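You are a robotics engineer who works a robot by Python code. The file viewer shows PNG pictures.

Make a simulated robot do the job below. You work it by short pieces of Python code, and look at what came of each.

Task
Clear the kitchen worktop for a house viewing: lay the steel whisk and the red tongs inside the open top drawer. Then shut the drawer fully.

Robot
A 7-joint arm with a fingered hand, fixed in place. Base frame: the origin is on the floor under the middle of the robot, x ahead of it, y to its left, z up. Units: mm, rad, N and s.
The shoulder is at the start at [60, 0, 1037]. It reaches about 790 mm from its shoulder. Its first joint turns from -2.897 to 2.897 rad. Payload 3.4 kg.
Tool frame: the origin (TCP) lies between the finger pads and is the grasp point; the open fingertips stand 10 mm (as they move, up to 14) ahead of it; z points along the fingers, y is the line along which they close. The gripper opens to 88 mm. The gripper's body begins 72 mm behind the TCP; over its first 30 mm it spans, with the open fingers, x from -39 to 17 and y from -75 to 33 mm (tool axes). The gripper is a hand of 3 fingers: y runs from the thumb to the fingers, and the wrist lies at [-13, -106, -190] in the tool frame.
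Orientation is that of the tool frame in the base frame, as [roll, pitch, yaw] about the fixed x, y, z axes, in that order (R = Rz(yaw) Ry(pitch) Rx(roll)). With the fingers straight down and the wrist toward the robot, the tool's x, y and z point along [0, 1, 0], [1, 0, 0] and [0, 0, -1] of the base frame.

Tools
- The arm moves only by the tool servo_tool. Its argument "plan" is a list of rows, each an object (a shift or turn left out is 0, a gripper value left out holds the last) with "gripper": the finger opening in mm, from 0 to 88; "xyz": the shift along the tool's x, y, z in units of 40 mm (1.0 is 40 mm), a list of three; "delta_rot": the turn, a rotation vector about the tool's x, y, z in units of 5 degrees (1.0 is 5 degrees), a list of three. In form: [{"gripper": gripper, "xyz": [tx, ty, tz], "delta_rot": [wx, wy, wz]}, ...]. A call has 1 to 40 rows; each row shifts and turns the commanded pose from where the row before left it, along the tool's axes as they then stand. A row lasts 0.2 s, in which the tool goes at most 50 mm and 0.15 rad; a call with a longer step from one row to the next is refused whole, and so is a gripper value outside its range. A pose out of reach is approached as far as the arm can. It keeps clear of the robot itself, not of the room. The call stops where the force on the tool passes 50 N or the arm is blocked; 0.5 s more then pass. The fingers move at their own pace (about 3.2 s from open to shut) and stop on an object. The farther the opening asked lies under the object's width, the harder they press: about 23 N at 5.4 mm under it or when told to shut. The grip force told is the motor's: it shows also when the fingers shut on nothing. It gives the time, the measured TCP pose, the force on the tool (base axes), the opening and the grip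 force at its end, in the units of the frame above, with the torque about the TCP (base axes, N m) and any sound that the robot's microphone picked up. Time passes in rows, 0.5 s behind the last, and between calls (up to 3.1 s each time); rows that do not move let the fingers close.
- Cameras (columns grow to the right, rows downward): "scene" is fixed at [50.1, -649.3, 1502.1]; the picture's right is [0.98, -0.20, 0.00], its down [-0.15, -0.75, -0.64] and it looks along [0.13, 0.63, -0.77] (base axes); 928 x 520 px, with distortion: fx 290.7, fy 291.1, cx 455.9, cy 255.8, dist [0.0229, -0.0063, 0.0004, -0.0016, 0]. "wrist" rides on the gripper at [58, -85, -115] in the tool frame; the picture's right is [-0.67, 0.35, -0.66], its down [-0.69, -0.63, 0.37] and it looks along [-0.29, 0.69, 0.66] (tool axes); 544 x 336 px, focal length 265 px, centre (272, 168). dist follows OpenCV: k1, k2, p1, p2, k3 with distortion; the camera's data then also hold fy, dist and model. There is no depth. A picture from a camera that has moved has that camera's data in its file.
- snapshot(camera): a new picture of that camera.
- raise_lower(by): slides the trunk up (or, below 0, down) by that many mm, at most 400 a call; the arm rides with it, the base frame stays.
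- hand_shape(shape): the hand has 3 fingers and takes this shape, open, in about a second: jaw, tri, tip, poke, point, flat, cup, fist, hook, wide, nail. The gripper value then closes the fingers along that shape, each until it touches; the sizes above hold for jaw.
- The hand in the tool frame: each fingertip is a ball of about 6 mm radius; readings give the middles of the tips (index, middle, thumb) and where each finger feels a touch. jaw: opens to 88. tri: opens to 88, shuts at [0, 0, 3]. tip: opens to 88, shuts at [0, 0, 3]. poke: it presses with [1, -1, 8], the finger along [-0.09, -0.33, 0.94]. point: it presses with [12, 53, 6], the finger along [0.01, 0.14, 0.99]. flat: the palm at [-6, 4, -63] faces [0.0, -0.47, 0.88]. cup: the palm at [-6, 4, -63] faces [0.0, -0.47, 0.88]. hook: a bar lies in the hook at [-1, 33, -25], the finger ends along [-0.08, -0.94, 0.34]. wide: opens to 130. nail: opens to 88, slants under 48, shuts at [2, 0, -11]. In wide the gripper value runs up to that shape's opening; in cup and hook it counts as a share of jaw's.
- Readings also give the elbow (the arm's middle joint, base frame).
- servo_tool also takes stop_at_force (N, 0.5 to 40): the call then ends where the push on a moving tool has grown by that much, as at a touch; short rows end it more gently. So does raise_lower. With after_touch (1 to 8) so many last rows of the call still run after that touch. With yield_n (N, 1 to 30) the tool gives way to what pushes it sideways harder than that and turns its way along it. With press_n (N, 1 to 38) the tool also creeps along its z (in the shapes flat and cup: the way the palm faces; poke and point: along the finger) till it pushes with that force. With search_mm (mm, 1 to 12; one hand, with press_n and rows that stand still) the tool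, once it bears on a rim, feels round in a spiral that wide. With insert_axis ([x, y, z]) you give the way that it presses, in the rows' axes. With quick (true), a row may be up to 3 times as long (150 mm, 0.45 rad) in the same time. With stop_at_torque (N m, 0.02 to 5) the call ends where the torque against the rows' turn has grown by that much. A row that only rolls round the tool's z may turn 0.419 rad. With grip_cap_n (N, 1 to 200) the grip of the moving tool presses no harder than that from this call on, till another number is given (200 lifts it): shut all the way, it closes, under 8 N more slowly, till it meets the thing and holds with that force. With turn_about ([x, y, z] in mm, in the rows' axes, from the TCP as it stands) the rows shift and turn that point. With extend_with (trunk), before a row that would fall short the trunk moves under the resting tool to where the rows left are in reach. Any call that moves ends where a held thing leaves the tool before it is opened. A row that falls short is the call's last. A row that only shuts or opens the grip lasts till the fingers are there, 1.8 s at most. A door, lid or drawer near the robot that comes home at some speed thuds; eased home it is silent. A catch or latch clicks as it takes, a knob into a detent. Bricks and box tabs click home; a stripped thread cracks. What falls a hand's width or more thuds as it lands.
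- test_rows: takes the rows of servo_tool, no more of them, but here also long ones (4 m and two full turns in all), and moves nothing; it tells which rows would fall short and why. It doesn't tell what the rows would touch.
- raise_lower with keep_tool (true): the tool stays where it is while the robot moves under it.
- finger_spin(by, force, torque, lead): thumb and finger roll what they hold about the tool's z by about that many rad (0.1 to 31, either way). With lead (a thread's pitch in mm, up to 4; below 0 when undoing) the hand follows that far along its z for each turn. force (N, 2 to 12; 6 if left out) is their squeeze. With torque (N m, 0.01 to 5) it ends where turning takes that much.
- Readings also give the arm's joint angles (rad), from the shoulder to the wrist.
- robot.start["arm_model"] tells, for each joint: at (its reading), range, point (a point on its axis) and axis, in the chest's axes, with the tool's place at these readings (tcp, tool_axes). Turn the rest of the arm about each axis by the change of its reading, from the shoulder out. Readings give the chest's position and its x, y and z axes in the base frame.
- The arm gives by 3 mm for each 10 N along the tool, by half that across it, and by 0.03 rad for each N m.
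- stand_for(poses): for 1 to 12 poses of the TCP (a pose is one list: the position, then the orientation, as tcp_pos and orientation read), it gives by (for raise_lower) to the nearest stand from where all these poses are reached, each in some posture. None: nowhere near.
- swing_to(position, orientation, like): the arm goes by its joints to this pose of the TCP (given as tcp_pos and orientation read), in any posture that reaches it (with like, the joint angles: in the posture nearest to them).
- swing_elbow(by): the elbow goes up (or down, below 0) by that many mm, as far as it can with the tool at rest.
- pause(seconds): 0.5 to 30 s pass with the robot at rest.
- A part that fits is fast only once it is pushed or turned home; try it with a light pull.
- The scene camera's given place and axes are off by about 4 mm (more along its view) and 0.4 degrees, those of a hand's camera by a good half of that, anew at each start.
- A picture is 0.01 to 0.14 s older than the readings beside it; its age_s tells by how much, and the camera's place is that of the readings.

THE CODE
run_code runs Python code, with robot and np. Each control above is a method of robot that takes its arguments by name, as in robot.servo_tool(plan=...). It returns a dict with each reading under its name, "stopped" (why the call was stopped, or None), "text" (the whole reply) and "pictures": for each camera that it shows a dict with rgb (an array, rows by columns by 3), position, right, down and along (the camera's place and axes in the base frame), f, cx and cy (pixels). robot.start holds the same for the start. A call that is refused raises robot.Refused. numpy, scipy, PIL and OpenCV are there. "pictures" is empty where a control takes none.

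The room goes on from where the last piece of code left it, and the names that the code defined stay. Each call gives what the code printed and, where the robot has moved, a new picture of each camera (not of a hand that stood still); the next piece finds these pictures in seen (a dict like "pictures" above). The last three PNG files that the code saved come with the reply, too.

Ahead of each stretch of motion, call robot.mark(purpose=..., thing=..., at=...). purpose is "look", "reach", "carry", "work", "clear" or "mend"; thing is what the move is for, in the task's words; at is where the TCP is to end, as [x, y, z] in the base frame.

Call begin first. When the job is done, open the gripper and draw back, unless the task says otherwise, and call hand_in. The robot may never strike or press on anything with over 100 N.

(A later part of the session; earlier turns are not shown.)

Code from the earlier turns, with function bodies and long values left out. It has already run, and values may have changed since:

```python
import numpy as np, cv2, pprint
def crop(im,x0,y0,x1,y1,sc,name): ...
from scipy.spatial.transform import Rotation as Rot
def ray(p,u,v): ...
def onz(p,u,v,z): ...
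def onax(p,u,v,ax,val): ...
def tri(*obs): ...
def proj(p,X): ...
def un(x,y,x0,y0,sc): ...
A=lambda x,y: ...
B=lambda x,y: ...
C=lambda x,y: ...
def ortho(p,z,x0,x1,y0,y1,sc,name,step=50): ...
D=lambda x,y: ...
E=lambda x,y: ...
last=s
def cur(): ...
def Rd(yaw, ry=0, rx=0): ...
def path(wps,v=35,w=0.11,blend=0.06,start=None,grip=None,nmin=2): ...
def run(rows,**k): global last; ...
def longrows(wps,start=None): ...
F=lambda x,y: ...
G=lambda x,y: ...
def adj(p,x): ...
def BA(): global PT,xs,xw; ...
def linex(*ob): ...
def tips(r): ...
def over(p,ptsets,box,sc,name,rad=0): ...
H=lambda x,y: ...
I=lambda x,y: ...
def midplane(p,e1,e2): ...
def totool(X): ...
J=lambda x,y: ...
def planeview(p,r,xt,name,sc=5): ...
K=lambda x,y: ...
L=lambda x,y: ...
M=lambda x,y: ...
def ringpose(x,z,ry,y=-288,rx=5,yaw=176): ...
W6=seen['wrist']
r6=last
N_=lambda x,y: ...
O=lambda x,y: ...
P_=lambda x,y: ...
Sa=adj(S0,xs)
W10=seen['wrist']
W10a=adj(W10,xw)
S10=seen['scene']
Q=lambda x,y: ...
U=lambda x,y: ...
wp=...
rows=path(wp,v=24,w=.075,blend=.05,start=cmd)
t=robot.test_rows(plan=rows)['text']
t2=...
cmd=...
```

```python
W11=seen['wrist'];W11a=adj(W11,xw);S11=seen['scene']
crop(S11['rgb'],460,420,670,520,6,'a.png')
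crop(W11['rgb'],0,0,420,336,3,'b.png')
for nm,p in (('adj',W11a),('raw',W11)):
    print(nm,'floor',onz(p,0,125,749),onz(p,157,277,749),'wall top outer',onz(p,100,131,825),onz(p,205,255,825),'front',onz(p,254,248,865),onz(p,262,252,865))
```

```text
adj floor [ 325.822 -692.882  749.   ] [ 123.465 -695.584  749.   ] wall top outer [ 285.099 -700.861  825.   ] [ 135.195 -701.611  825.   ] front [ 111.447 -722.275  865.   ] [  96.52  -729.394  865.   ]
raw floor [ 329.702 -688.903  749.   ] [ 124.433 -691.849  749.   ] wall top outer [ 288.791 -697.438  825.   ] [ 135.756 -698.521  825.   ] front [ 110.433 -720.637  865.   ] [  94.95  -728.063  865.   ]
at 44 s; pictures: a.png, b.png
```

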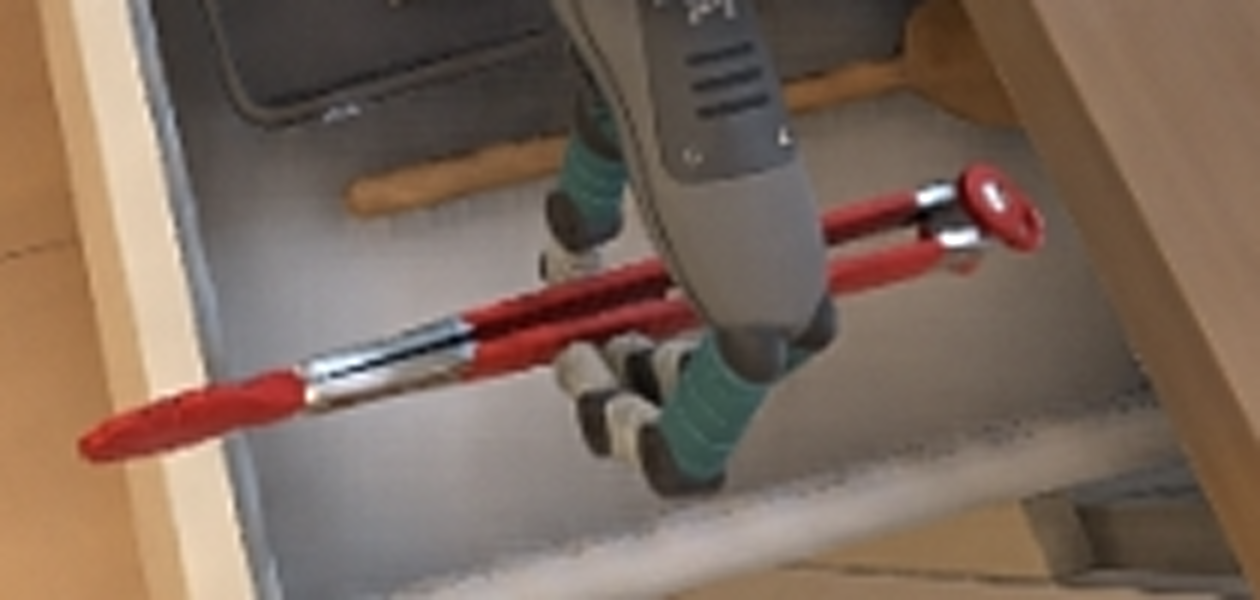

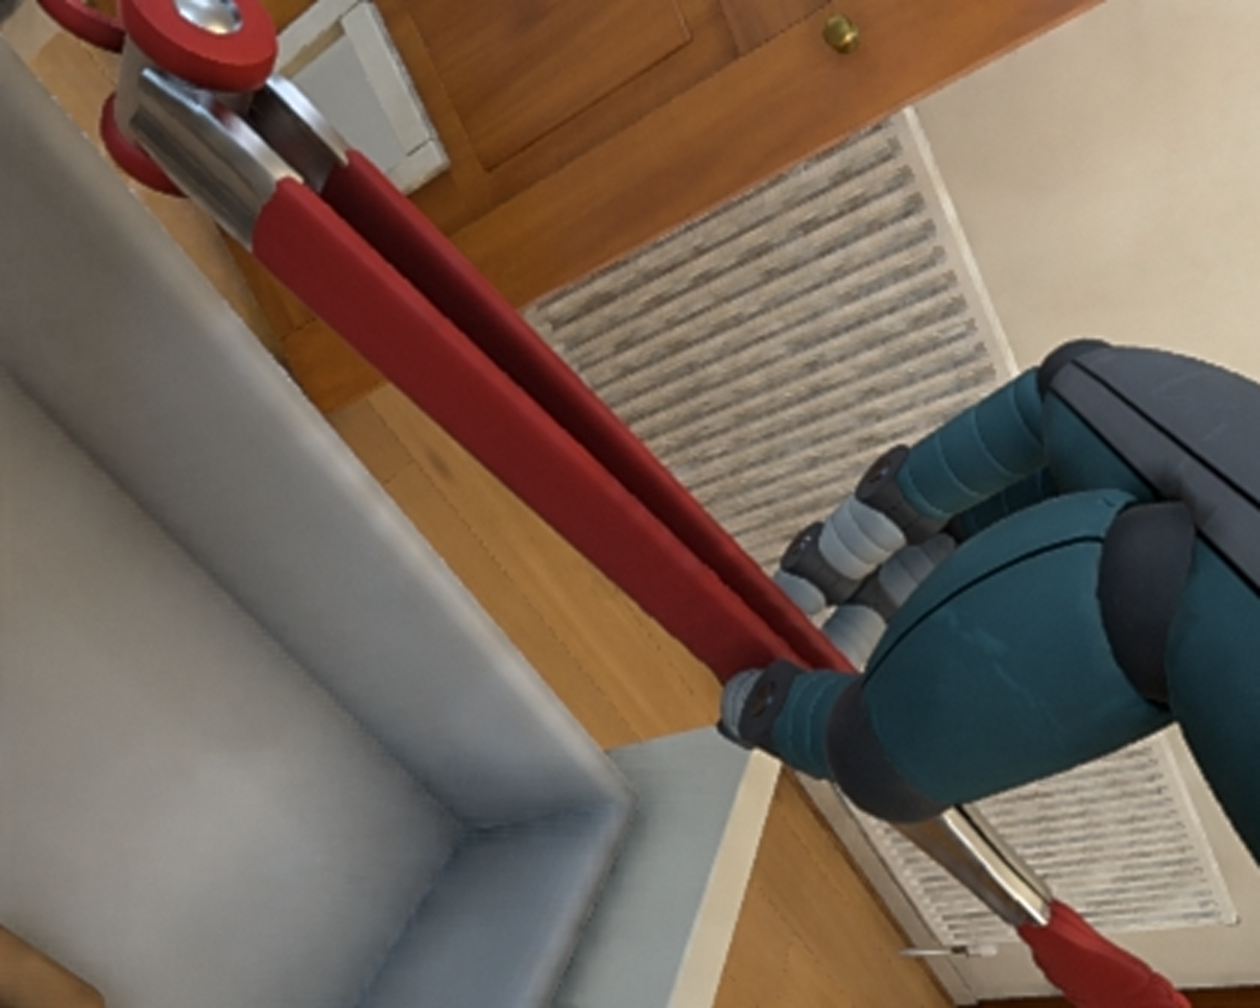

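```python
V=lambda x,y:un(x,y,460,420,6)
for n,a,b in [('pin',V(992,195),U(208,8)),('redL',V(918,196),U(288,180)),('redR',V(940,240),U(350,150)),('neck',V(303,385),U(1045,912))]:
    X,e=tri((Sa,*a),(W11a,*b));print(n,X,e,totool(X))
print('tip',onz(Sa,*V(78,450),982),totool(onz(Sa,*V(78,450),982)),'ring',onz(Sa,*V(1044,228),910))
print('spoon',onz(Sa,*V(345,200),756),onz(Sa,*V(500,190),756),onz(Sa,*V(1010,128),758))
wp=[([218,-641,885],Rd(0,17,-13)),([288,-641,852],Rd(0,14,-13)),([289,-641,778],Rd(0,2,-13))]
rows=path(wp,v=17,w=.06,blend=.05,start=cmd);print(robot.test_rows(plan=rows)['text'])
for p,R in path.poses: print(p.round(),'paddle bottom',(p+R.apply([-120,0,20])).round(),'neck',(p+R.apply([-85,0,12])).round(),'end',(p+R.apply([-142,0,8])).round(),'hinge top',(p+R.apply([135,0,-17])).round(),'cam',(p+R.apply([58,-85,-115])).round())
```

```text
pin [ 329.6 -637.6  932. ] [1.0, 1.0] [119.5     2.672 -18.835]
redL [ 310.1 -633.7  929.7] [1.6, 1.6] [101.376  -2.821 -12.346]
redR [ 310.4 -643.9  932.1] [0.9, 0.9] [101.033   7.657 -12.318]
neck [ 128.  -640.7  968.8] [0.7, 0.7] [-84.429   1.614   1.615]
tip [  71.886 -642.606  982.   ] [-142.003    2.993    4.783] ring [ 351.528 -646.835  910.   ]
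spoon [ 191.433 -592.853  756.   ] [ 246.676 -600.528  756.   ] [ 434.649 -617.638  758.   ]
every row is in reach
fingertips at the last pose, as now bent (base frame): [[291.0, -650.0, 778.0], [277.0, -649.0, 782.0], [286.0, -632.0, 775.0]]
[ 213. -640.  940.] paddle bottom [  92. -645.  954.] neck [ 128. -643.  952.] end [  74. -642.  971.] hinge top [ 347. -636.  918.] cam [ 294. -531. 1013.]
[ 214. -640.  929.] paddle bottom [  93. -645.  944.] neck [ 129. -643.  941.] end [  75. -642.  961.] hinge top [ 348. -636.  907.] cam [ 295. -532. 1002.]
[ 215. -641.  913.] paddle bottom [  95. -645.  928.] neck [ 130. -643.  926.] end [  77. -642.  946.] hinge top [ 349. -637.  890.] cam [ 297. -532.  985.]
[ 217. -641.  897.] paddle bottom [  97. -645.  913.] neck [ 133. -643.  910.] end [  79. -643.  930.] hinge top [ 352. -637.  874.] cam [ 300. -532.  969.]
[ 224. -641.  884.] paddle bottom [ 104. -645.  900.] neck [ 139. -644.  897.] end [  86. -643.  918.] hinge top [ 358. -637.  861.] cam [ 306. -532.  957.]
[ 237. -641.  876.] paddle bottom [ 116. -645.  891.] neck [ 152. -644.  888.] end [  99. -643.  908.] hinge top [ 371. -637.  854.] cam [ 319. -532.  949.]
[ 252. -641.  869.] paddle bottom [ 131. -645.  882.] neck [ 167. -644.  881.] end [ 113. -643.  900.] hinge top [ 386. -637.  849.] cam [ 333. -532.  943.]
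[ 267. -641.  862.] paddle bottom [ 146. -645.  874.] neck [ 181. -644.  873.] end [ 127. -643.  891.] hinge top [ 401. -637.  843.] cam [ 346. -532.  937.]
[ 280. -641.  854.] paddle bottom [ 159. -645.  865.] neck [ 195. -644.  864.] end [ 140. -643.  881.] hinge top [ 415. -637.  837.] cam [ 359. -532.  930.]
[ 287. -641.  842.] paddle bottom [ 166. -645.  849.] neck [ 202. -644.  849.] end [ 147. -643.  865.] hinge top [ 422. -637.  830.] cam [ 364. -532.  921.]
[ 288. -641.  827.] paddle bottom [ 167. -645.  828.] neck [ 203. -644.  830.] end [ 147. -643.  844.] hinge top [ 424. -637.  820.] cam [ 361. -532.  908.]
[ 289. -641.  811.] paddle bottom [ 167. -645.  806.] neck [ 203. -644.  810.] end [ 147. -643.  821.] hinge top [ 425. -637.  810.] cam [ 358. -532.  895.]
[ 289. -641.  794.] paddle bottom [ 168. -645.  785.] neck [ 203. -644.  790.] end [ 147. -643.  798.] hinge top [ 425. -637.  800.] cam [ 354. -532.  882.]
[ 289. -641.  783.] paddle bottom [ 168. -645.  770.] neck [ 203. -644.  776.] end [ 147. -643.  783.] hinge top [ 425. -637.  793.] cam [ 352. -532.  873.]
[ 289. -641.  778.] paddle bottom [ 168. -645.  763.] neck [ 204. -644.  769.] end [ 147. -643.  775.] hinge top [ 424. -637.  790.] cam [ 350. -532.  869.]
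at 44 s; pictures: scene, wrist
```

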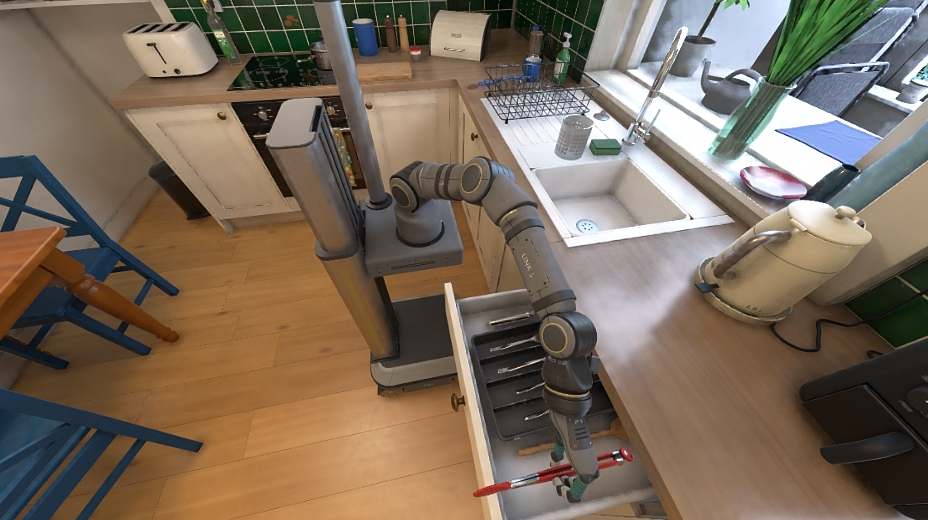

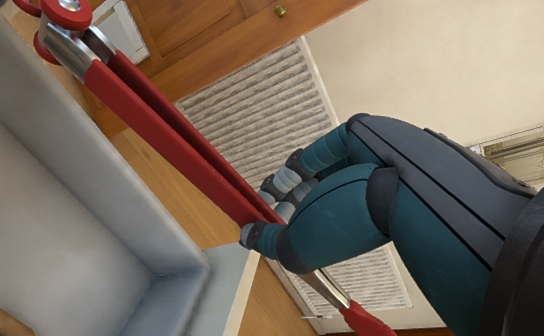

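```python
R6=Rot.from_euler('xyz',r6['orientation'])
for q in [(110,600),(118,490),(225,485),(200,612)]:
    print(R6.inv().apply(onz(Sa,*N_(*q),W6['position'][2]+10)-r6['tcp_pos']))
print('edge',[onz(Sa,*A(*q),909) for q in [(700,535),(1035,1200)]],onz(Sa,*V(1165,250),909),onz(Sa,*V(1110,310),871))
wp=[([218,-641,885],Rd(0,17,-13)),([258,-641,870],Rd(0,12,-13)),([273,-641,846],Rd(0,6,-13)),([281,-641,826],Rd(0,1,-13)),([281,-641,777],Rd(0,1,-13))]
rows=path(wp,v=15,w=.06,blend=.03,start=cmd);print(robot.test_rows(plan=rows)['text'])
for p,R in path.poses: print(p.round(),'pb',(p+R.apply([-120,0,20])).round(),'end',(p+R.apply([-142,0,8])).round(),'hinge top',(p+R.apply([135,0,-17])).round(),'cam',(p+R.apply([58,-85,-115])).round())
```

```text
[  71.559 -107.593 -123.907]
[  67.905  -85.613 -123.843]
[  49.677  -86.529 -130.673]
[  57.044 -111.526 -129.553]
edge [array([ 376.294, -471.19 ,  909.   ]), array([ 373.723, -728.788,  909.   ])] [ 382.113 -657.593  909.   ] [ 378.939 -667.99   871.   ]
every row is in reach
fingertips at the last pose, as now bent (base frame): [[283.0, -650.0, 777.0], [269.0, -649.0, 780.0], [278.0, -632.0, 774.0]]
[ 212. -640.  940.] pb [  92. -645.  955.] end [  74. -642.  972.] hinge top [ 347. -636.  919.] cam [ 294. -531. 1013.]
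[ 213. -640.  931.] pb [  93. -645.  945.] end [  75. -642.  963.] hinge top [ 348. -636.  909.] cam [ 295. -532. 1004.]
[ 215. -640.  916.] pb [  94. -645.  932.] end [  76. -642.  949.] hinge top [ 349. -637.  894.] cam [ 297. -532.  989.]
[ 216. -641.  902.] pb [  96. -645.  918.] end [  78. -643.  935.] hinge top [ 350. -637.  879.] cam [ 299. -532.  974.]
[ 219. -641.  888.] pb [  98. -645.  904.] end [  81. -643.  922.] hinge top [ 353. -637.  865.] cam [ 301. -532.  961.]
[ 229. -641.  881.] pb [ 108. -645.  894.] end [  90. -643.  912.] hinge top [ 364. -637.  861.] cam [ 310. -532.  955.]
[ 243. -641.  876.] pb [ 121. -645.  886.] end [ 103. -643.  902.] hinge top [ 378. -637.  859.] cam [ 321. -532.  952.]
[ 256. -641.  870.] pb [ 134. -645.  876.] end [ 115. -643.  892.] hinge top [ 391. -637.  858.] cam [ 332. -532.  949.]
[ 265. -641.  859.] pb [ 143. -645.  860.] end [ 123. -643.  875.] hinge top [ 400. -637.  854.] cam [ 337. -532.  942.]
[ 272. -641.  847.] pb [ 151. -645.  841.] end [ 130. -643.  855.] hinge top [ 408. -637.  849.] cam [ 340. -532.  933.]
[ 278. -641.  834.] pb [ 157. -645.  821.] end [ 135. -643.  834.] hinge top [ 413. -637.  843.] cam [ 341. -532.  924.]
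[ 281. -641.  820.] pb [ 160. -645.  803.] end [ 139. -643.  815.] hinge top [ 416. -637.  834.] cam [ 341. -532.  912.]
[ 281. -641.  806.] pb [ 161. -645.  788.] end [ 139. -643.  801.] hinge top [ 416. -637.  820.] cam [ 341. -532.  898.]
[ 281. -641.  791.] pb [ 161. -645.  774.] end [ 139. -643.  786.] hinge top [ 416. -637.  806.] cam [ 341. -532.  883.]
[ 281. -641.  782.] pb [ 161. -645.  764.] end [ 139. -643.  776.] hinge top [ 416. -637.  796.] cam [ 341. -532.  874.]
[ 281. -641.  777.] pb [ 161. -645.  760.] end [ 139. -643.  772.] hinge top [ 416. -637.  791.] cam [ 341. -532.  869.]
at 44 s; pictures: scene, wrist
```

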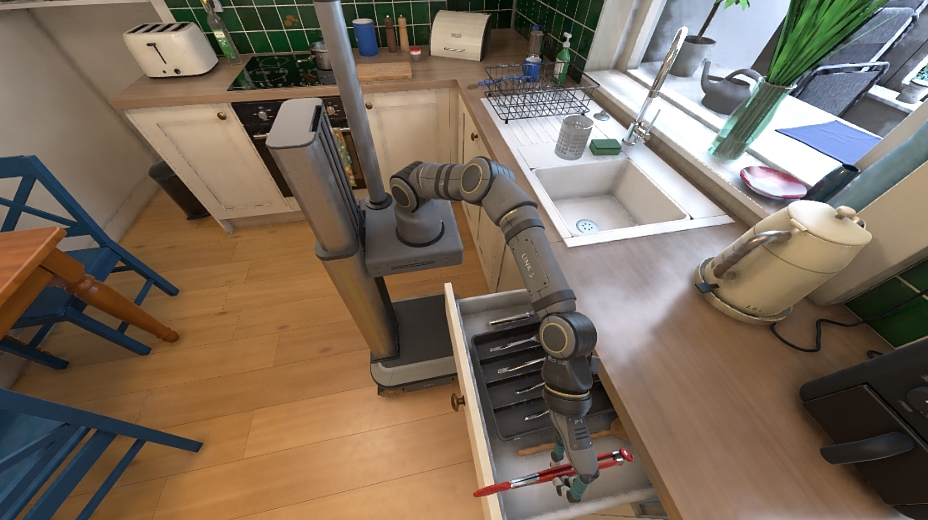

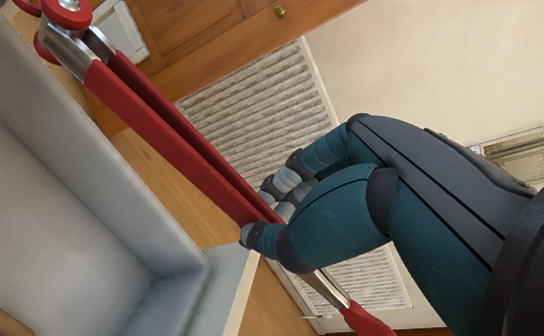

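```python
wp=[([218,-641,882],Rd(0,17,-13)),([260,-641,866],Rd(0,13,-13)),([277,-641,842],Rd(0,7,-13)),([286,-641,820],Rd(0,2,-13)),([286,-641,780],Rd(0,2,-13))]
robot.mark(purpose='carry',thing='red tongs',at=[286,-641,765])
run(path(wp,v=14,w=.05,blend=.03,start=cmd));cmd=wp[-1]
if not last['stopped'] and np.linalg.norm(last['wrist_force'])<3:
    wp=[([286,-641,764],Rd(0,2,-13))]
    run(path(wp,v=3,start=cmd),stop_at_force=2.5);cmd=wp[-1]
```

```text
time: 47.7
tcp_pos: [283.9, -641.2, 782.5]
orientation: [2.909, 0.035, -0.002]
wrist_force: [0.3, 0.6, -1.7]
ft_torque: [0.01, -0.02, -0.02]
width: 8.7
gripper_force: 22.9
shape: jaw
fingertips: [[3.6, 7.7, 2.7], [-9.8, 8.3, -0.4], [-0.8, -9.5, 2.2]]
touch: [[3.9, 5.3, 2.9], [-10.2, 5.0, -0.5], [-1.2, -6.7, 2.2]]
joint angles: [0.867, 1.365, -0.663, 0.869, 0.19, 0.262, 0.607]
elbow: [214.7, -211.4, 1064.4]
joints allow a turn about the tool's z of: [0.349, -0.873]
trunk travel left (down, up): [-510.0, 80.0]
chest position: [0.4, 0.0, 1035.6]
chest axes: [[1.0, 0.0, 0.0003], [0.0, 1.0, 0.0006], [-0.0003, -0.0006, 1.0]]
time: 49.9
tcp_pos: [283.4, -640.7, 768.4]
orientation: [2.909, 0.035, -0.002]
wrist_force: [0.4, 0.5, -0.6]
ft_torque: [0.01, -0.02, 0.0]
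width: 8.7
gripper_force: 23.3
shape: jaw
fingertips: [[3.6, 7.7, 2.7], [-9.8, 8.3, -0.4], [-0.8, -9.5, 2.2]]
touch: [[3.4, 4.7, 3.7], [-10.3, 5.6, 0.2], [-1.4, -6.8, 2.0]]
joint angles: [0.874, 1.408, -0.674, 0.834, 0.194, 0.258, 0.627]
elbow: [210.6, -212.2, 1055.0]
joints allow a turn about the tool's z of: [0.349, -0.873]
trunk travel left (down, up): [-510.0, 80.0]
chest position: [0.4, 0.1, 1035.6]
chest axes: [[1.0, 0.0001, 0.0003], [-0.0001, 1.0, 0.0005], [-0.0003, -0.0005, 1.0]]
stopped in row 8: the force on the tool changed by as much as was asked; the commanded pose now lies on the row's line, as far along as the tool got
at 50 s; pictures: scene, wrist
```

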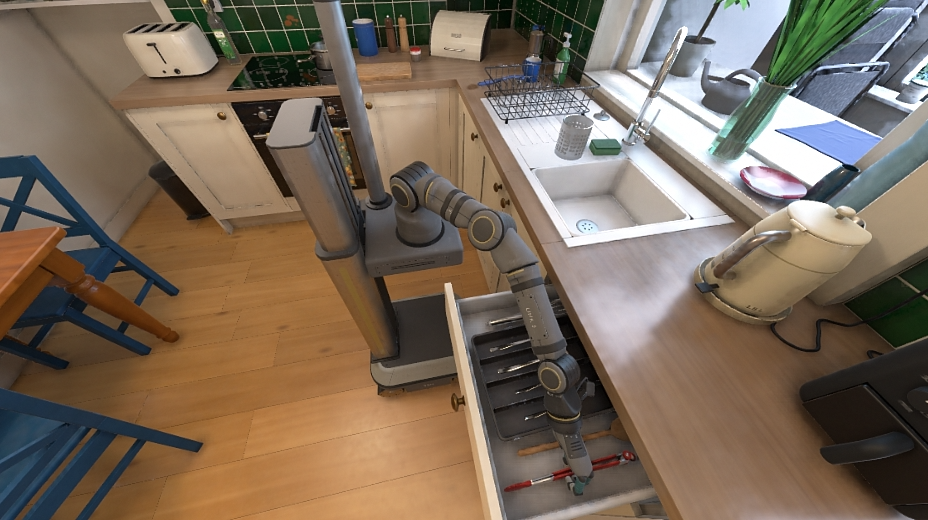

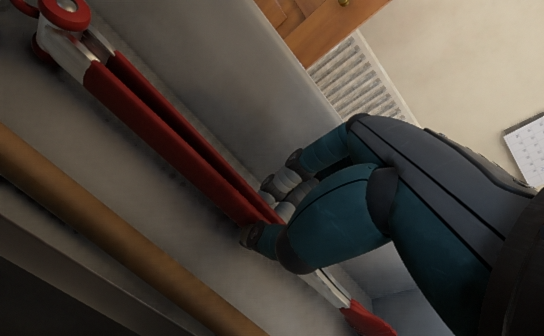

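```python
robot.mark(purpose='clear',thing='red tongs',at=[284,-638.5,769])
cmd=(np.array([286,-641,767.]),Rd(0,2,-13))
d=cmd[1].inv().apply([0,2.5,0.5])/40
run([{'gripper':30,'xyz':d.tolist()},{'gripper':51},{},{}]);cmd=(cmd[0]+[0,2.5,.5],cmd[1])
```

```text
time: 52.1
tcp_pos: [284.2, -639.6, 768.9]
orientation: [2.909, 0.035, -0.002]
wrist_force: [0.2, -0.3, -0.5]
mean force: [0.03, 0.3, 1.17]
ft_torque: [0.01, -0.01, -0.01]
width: 45.5
gripper_force: 0.1
shape: jaw
fingertips: [[4.6, 28.8, 3.3], [-8.9, 30.9, 3.4], [0.0, -28.7, 1.3]]
joint angles: [0.862, 1.398, -0.674, 0.86, 0.194, 0.248, 0.627]
elbow: [212.7, -211.0, 1053.6]
joints allow a turn about the tool's z of: [0.349, -1.047]
trunk travel left (down, up): [-510.0, 80.0]
chest position: [0.3, 0.1, 1035.6]
chest axes: [[1.0, 0.0, 0.0004], [0.0, 1.0, 0.0005], [-0.0004, -0.0005, 1.0]]
at 52 s; pictures: scene, wrist
```

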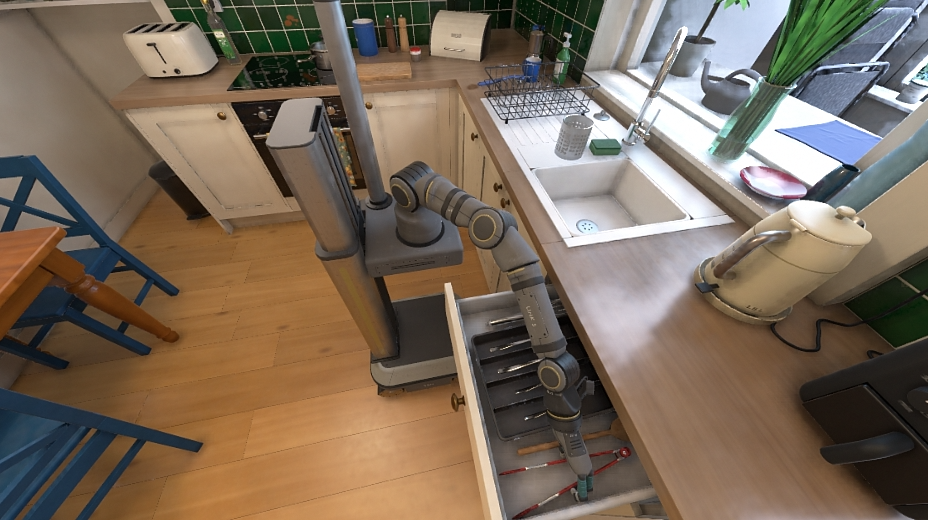

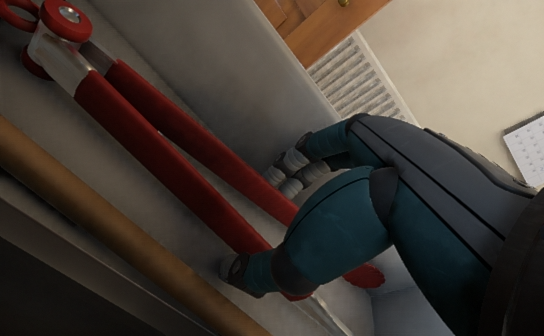

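```python
print('knob',onax(Sa,*E(125,103),1,-470),onax(Sa,*E(57,110),1,-470))
Rp=Rd(0,-60,0)
wp=[([284,-633,800],Rd(0,1,-13)),([262,-615,890],Rd(0,-8,-12)),([150,-520,925],Rd(0,-35,-6)),([52,-445,905],Rd(0,-55,0)),([62,-430,822],Rp)]
rows=path(wp,v=28,w=.1,blend=.04,start=cmd)
for i,r in enumerate(rows):
    if i>=4: r['gripper']=3
print(robot.test_rows(plan=rows)['text']);print([p.round().tolist() for p,R in path.poses])
print(robot.test_rows(plan=longrows(wp+[([230,-430,820],Rp),([410,-430,820],Rp),([280,-420,860],Rp),([230,-380,1000],Rd(0,-30))],start=cmd))['text'])
```

```text
knob [ 103.424 -470.     751.211] [  70.648 -470.     764.916]
every row is in reach
fingertips at the last pose, as now bent (base frame): [[66.0, -462.0, 826.0], [59.0, -461.0, 814.0], [62.0, -398.0, 822.0]]
[[285.0, -637.0, 776.0], [283.0, -634.0, 794.0], [279.0, -629.0, 820.0], [273.0, -624.0, 846.0], [266.0, -618.0, 871.0], [254.0, -608.0, 889.0], [236.0, -593.0, 898.0], [216.0, -576.0, 904.0], [196.0, -559.0, 911.0], [175.0, -542.0, 917.0], [155.0, -525.0, 921.0], [134.0, -508.0, 921.0], [113.0, -492.0, 917.0], [92.0, -475.0, 913.0], [71.0, -460.0, 908.0], [58.0, -447.0, 897.0], [56.0, -440.0, 875.0], [59.0, -435.0, 849.0], [61.0, -432.0, 831.0], [62.0, -430.0, 822.0]]
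every row is in reach
fingertips at the last pose, as now bent (base frame): [[234.0, -411.0, 1001.0], [222.0, -410.0, 994.0], [230.0, -347.0, 999.0]]
at 52 s; pictures: scene, wrist
```

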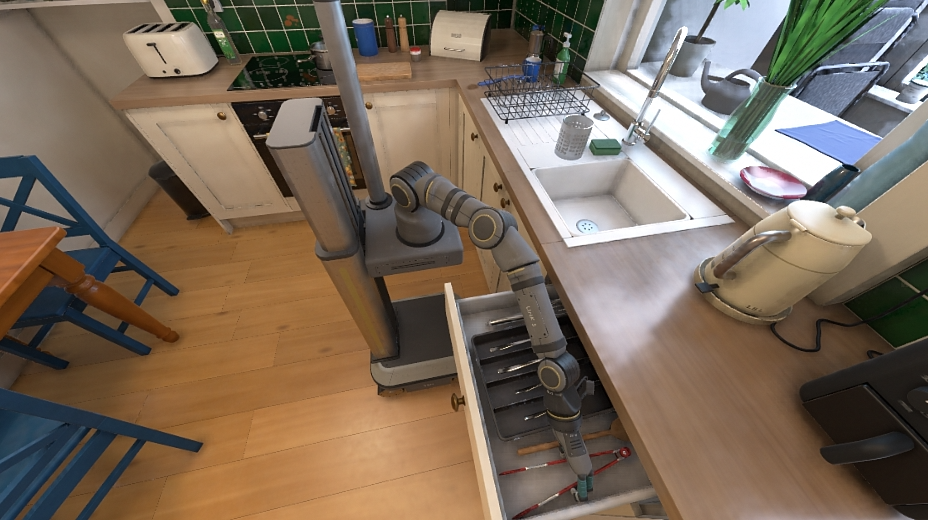

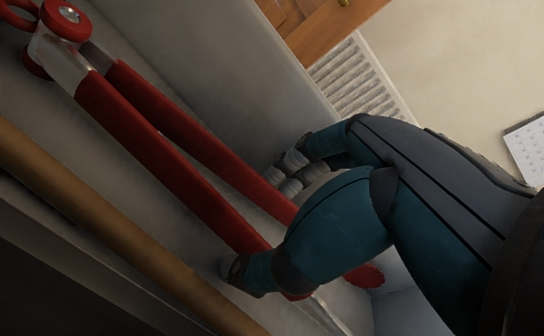

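```python
wp[0]=([285,-638,800],Rd(0,1,-13))
rows=path(wp,v=28,w=.1,blend=.035,start=cmd)
for i,r in enumerate(rows):
    if i>=4: r['gripper']=0
robot.mark(purpose='reach',thing='top drawer',at=[62,-430,822])
run(rows);cmd=wp[-1]
```

```text
time: 57.5
tcp_pos: [60.1, -430.1, 822.1]
orientation: [3.128, -1.052, 0.009]
wrist_force: [-0.2, 0.0, 0.5]
ft_torque: [-0.03, 0.01, 0.01]
width: 0.1
gripper_force: 3.2
shape: jaw
fingertips: [[4.8, 2.0, 3.2], [-9.7, 1.5, 2.9], [-1.8, -5.7, 2.4]]
joint angles: [2.023, 0.853, -0.033, 1.911, 1.649, 1.129, -1.496]
elbow: [-37.0, -195.0, 1179.1]
joints allow a turn about the tool's z of: [2.793, -1.92]
trunk travel left (down, up): [-510.0, 80.0]
chest position: [-1.3, -1.7, 1036.3]
chest axes: [[1.0, 0.0, 0.0013], [0.0, 1.0, 0.0003], [-0.0013, -0.0003, 1.0]]
at 57 s; pictures: scene, wrist
```

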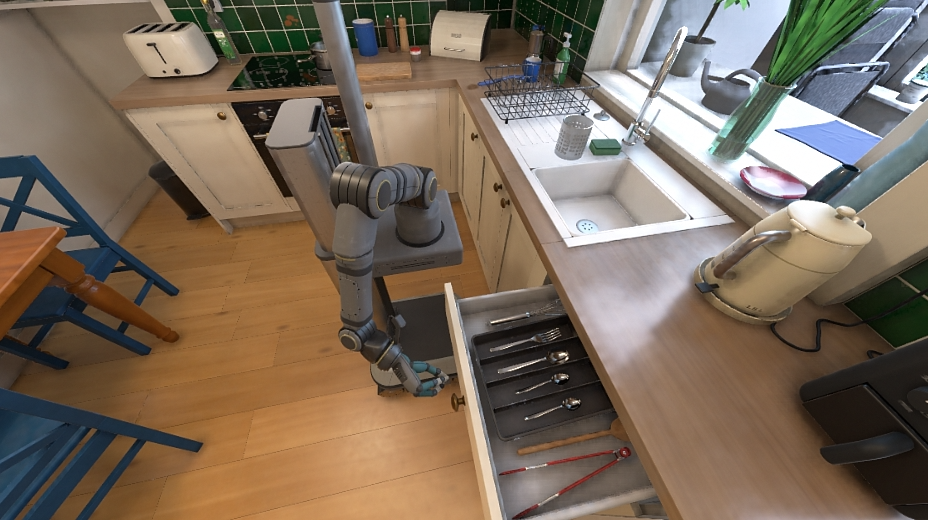

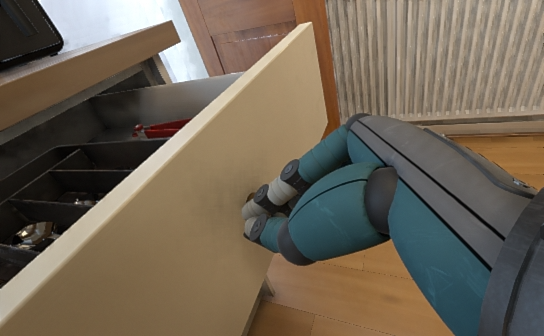

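```python
robot.mark(purpose='work',thing='top drawer',at=[392,-430,820])
steps=[7,10,8,6,6,9,13,17,19,19,19,19,19,19,19,19,17,15,12,9,7,5]
print(62+sum(steps))
rows=[{'xyz':(Rp.inv().apply([d,0,-d*3/293])/40).tolist()} for d in steps]
run(rows);cmd=(np.array([62+sum(steps),-430,819.]),Rp)
```

```text
355
time: 62.4
tcp_pos: [351.1, -429.7, 819.5]
orientation: [3.128, -1.05, 0.007]
wrist_force: [-4.3, 0.7, 0.2]
ft_torque: [0.01, -0.04, 0.01]
width: 0.1
gripper_force: 3.1
shape: jaw
fingertips: [[5.4, 0.7, 2.9], [-9.7, 0.6, 2.3], [-1.5, -6.5, 1.8]]
touch: [[7.3, 1.3, 7.5], -, -]
joint angles: [1.511, 0.867, 0.312, 1.993, 2.539, 0.78, -1.937]
elbow: [84.2, -219.0, 1183.5]
joints allow a turn about the tool's z of: [4.189, -2.443]
trunk travel left (down, up): [-510.0, 80.0]
chest position: [-1.3, -1.7, 1036.6]
chest axes: [[1.0, 0.0, 0.0013], [0.0, 1.0, 0.0003], [-0.0013, -0.0003, 1.0]]
at 62 s; pictures: scene, wrist
```

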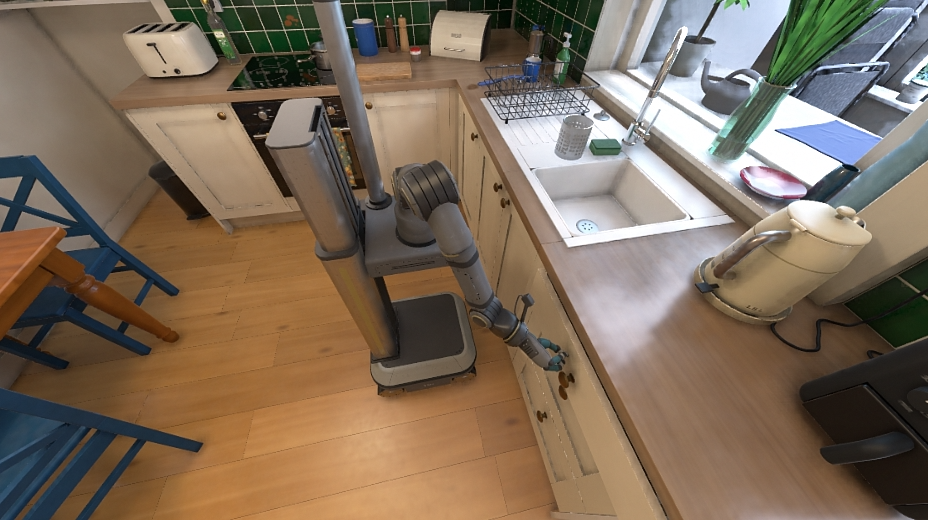

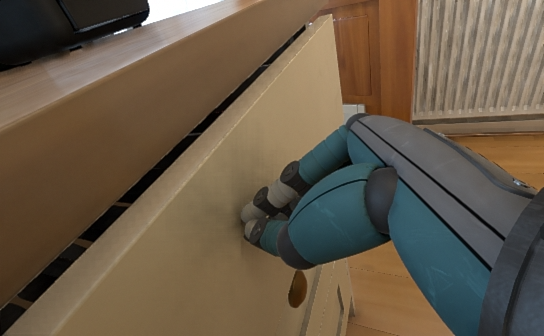

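```python
robot.mark(purpose='work',thing='top drawer',at=[392,-430,819])
rows=[{'xyz':(Rp.inv().apply([3,0,0])/40).tolist()} for i in range(22)]
run(rows,stop_at_force=12)
```

```text
time: 66.0
tcp_pos: [387.8, -430.7, 819.4]
orientation: [3.128, -1.05, 0.009]
wrist_force: [-4.3, 0.7, 0.5]
ft_torque: [0.0, -0.06, -0.01]
width: 0.1
gripper_force: 2.5
shape: jaw
fingertips: [[4.9, 1.2, 3.3], [-9.4, 0.6, 2.5], [-1.2, -6.1, 2.2]]
touch: [[6.7, 1.3, 7.4], -, -]
joint angles: [1.41, 0.89, 0.311, 1.927, 2.642, 0.747, -1.963]
elbow: [102.3, -220.3, 1172.7]
joints allow a turn about the tool's z of: [4.189, -2.618]
trunk travel left (down, up): [-510.0, 80.0]
chest position: [-1.0, -1.6, 1036.7]
chest axes: [[1.0, 0.0004, 0.0011], [-0.0004, 1.0, 0.0003], [-0.0011, -0.0003, 1.0]]
heard: click
stopped in row 16: the force on the tool changed by as much as was asked; the commanded pose now lies on the row's line, as far along as the tool got
at 66 s; pictures: scene, wrist
```

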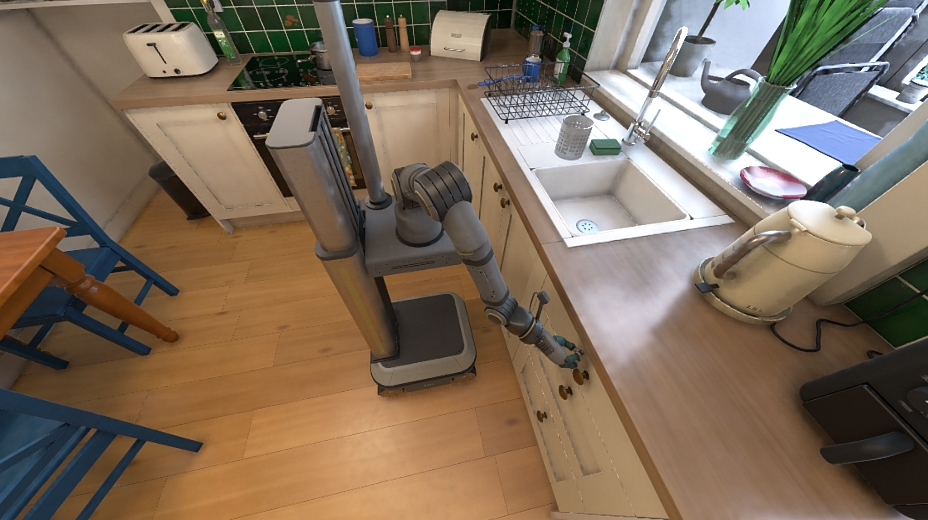

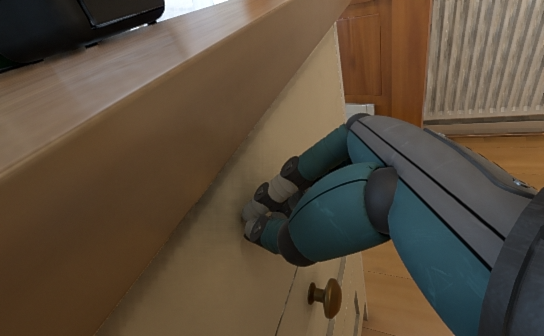

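```python
S12=seen['scene'];W12=seen['wrist']
crop(S12['rgb'],500,250,690,520,5,'a.png')
crop(W12['rgb'],240,200,400,336,7,'b.png')
print(onax(Sa,588.5,376,1,-470),onax(Sa,572,391,1,-470))
```

```text
[ 430.012 -470.     730.887] [ 427.183 -470.     600.299]
at 66 s; pictures: a.png, b.png
```

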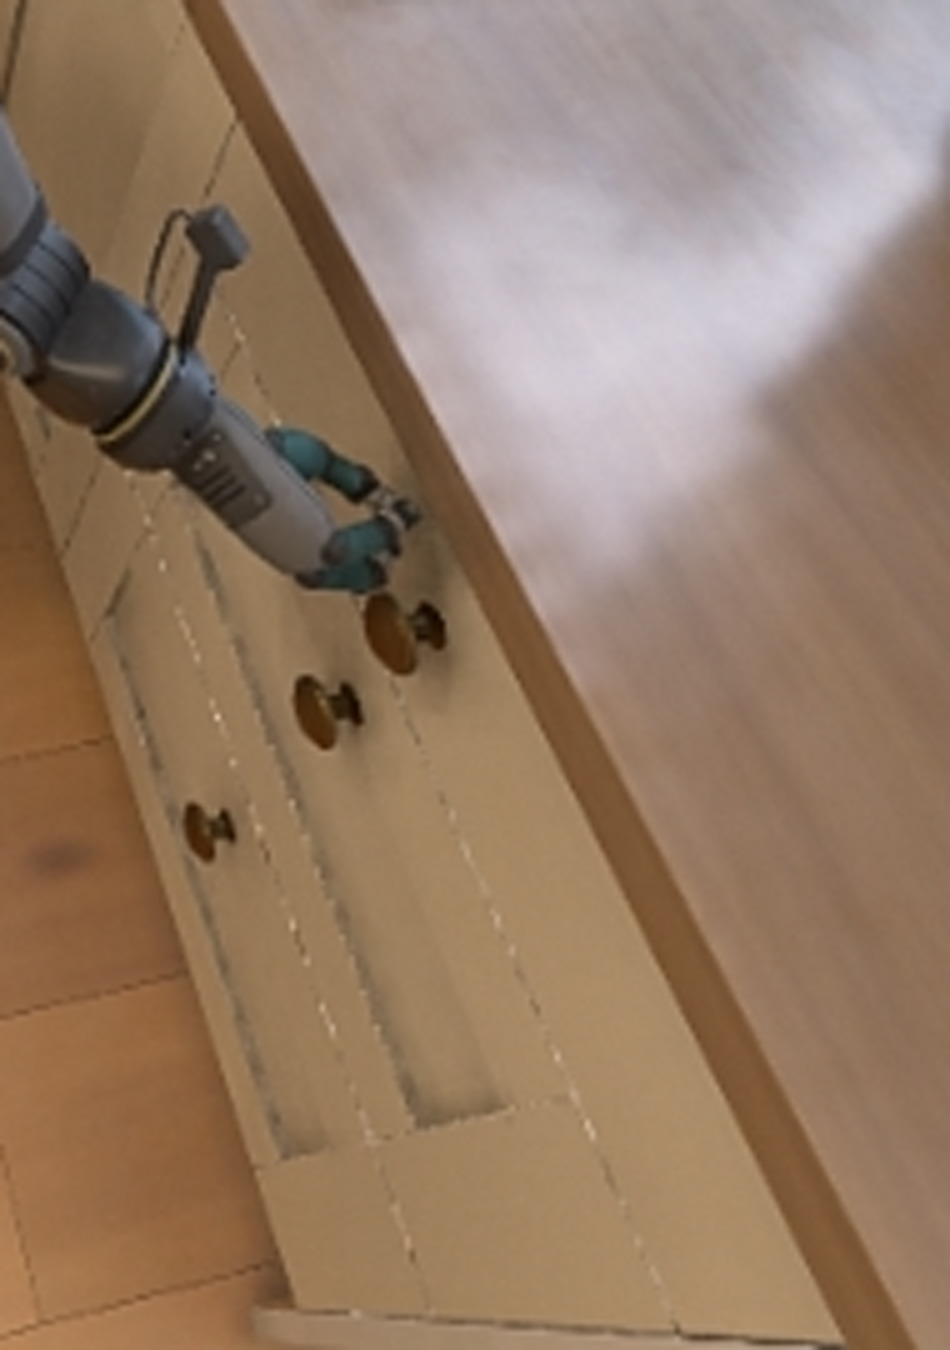

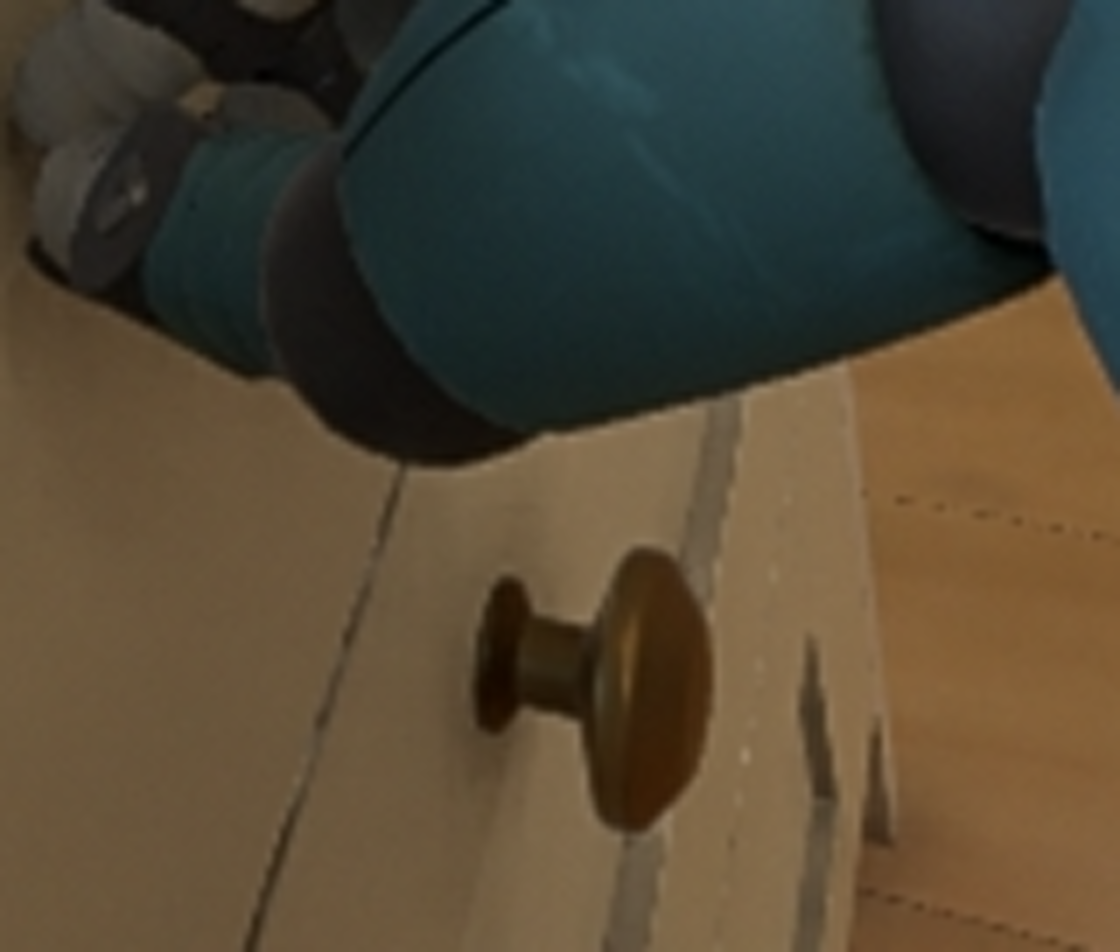

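```python
robot.mark(purpose='clear',thing='top drawer',at=[250,-425,860])
rows=path([([345,-430,823],Rp),([250,-425,860],Rp)],v=20,blend=.08)
for r in rows[2:]: r['gripper']=88
run(rows+[{'gripper':88}])
```

```text
time: 68.7
tcp_pos: [252.1, -424.1, 859.6]
orientation: [-3.134, -1.047, -0.003]
wrist_force: [-0.2, 0.3, 0.3]
ft_torque: [-0.02, -0.03, 0.03]
width: 79.6
gripper_force: 0.1
shape: jaw
fingertips: [[5.2, 45.8, 2.8], [-9.9, 49.8, 3.0], [0.0, -50.3, 0.8]]
joint angles: [1.716, 0.651, 0.22, 2.159, 2.168, 0.84, -1.682]
elbow: [37.6, -183.0, 1224.6]
joints allow a turn about the tool's z of: [0.524, -3.316]
trunk travel left (down, up): [-510.0, 80.0]
chest position: [-0.9, -1.6, 1036.8]
chest axes: [[1.0, 0.0, 0.0009], [0.0, 1.0, 0.0002], [-0.0009, -0.0002, 1.0]]
at 69 s; pictures: scene, wrist
```

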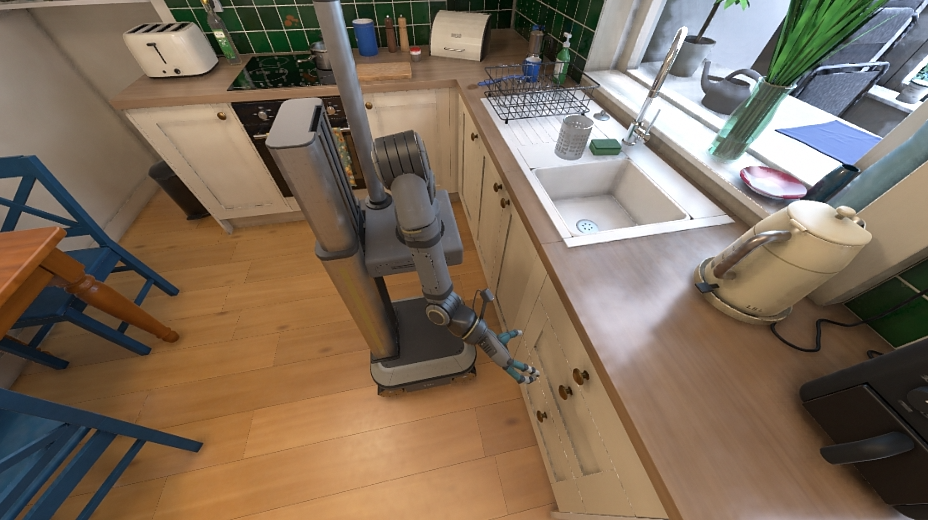

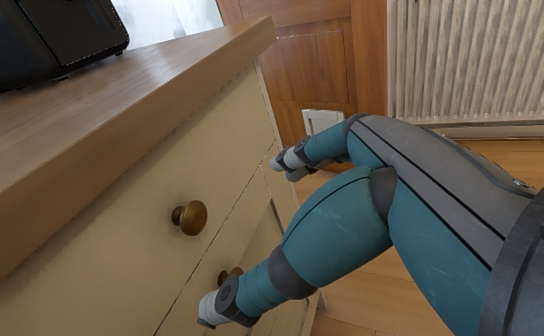

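Request:
hand_in()

```text
Handed in.
```

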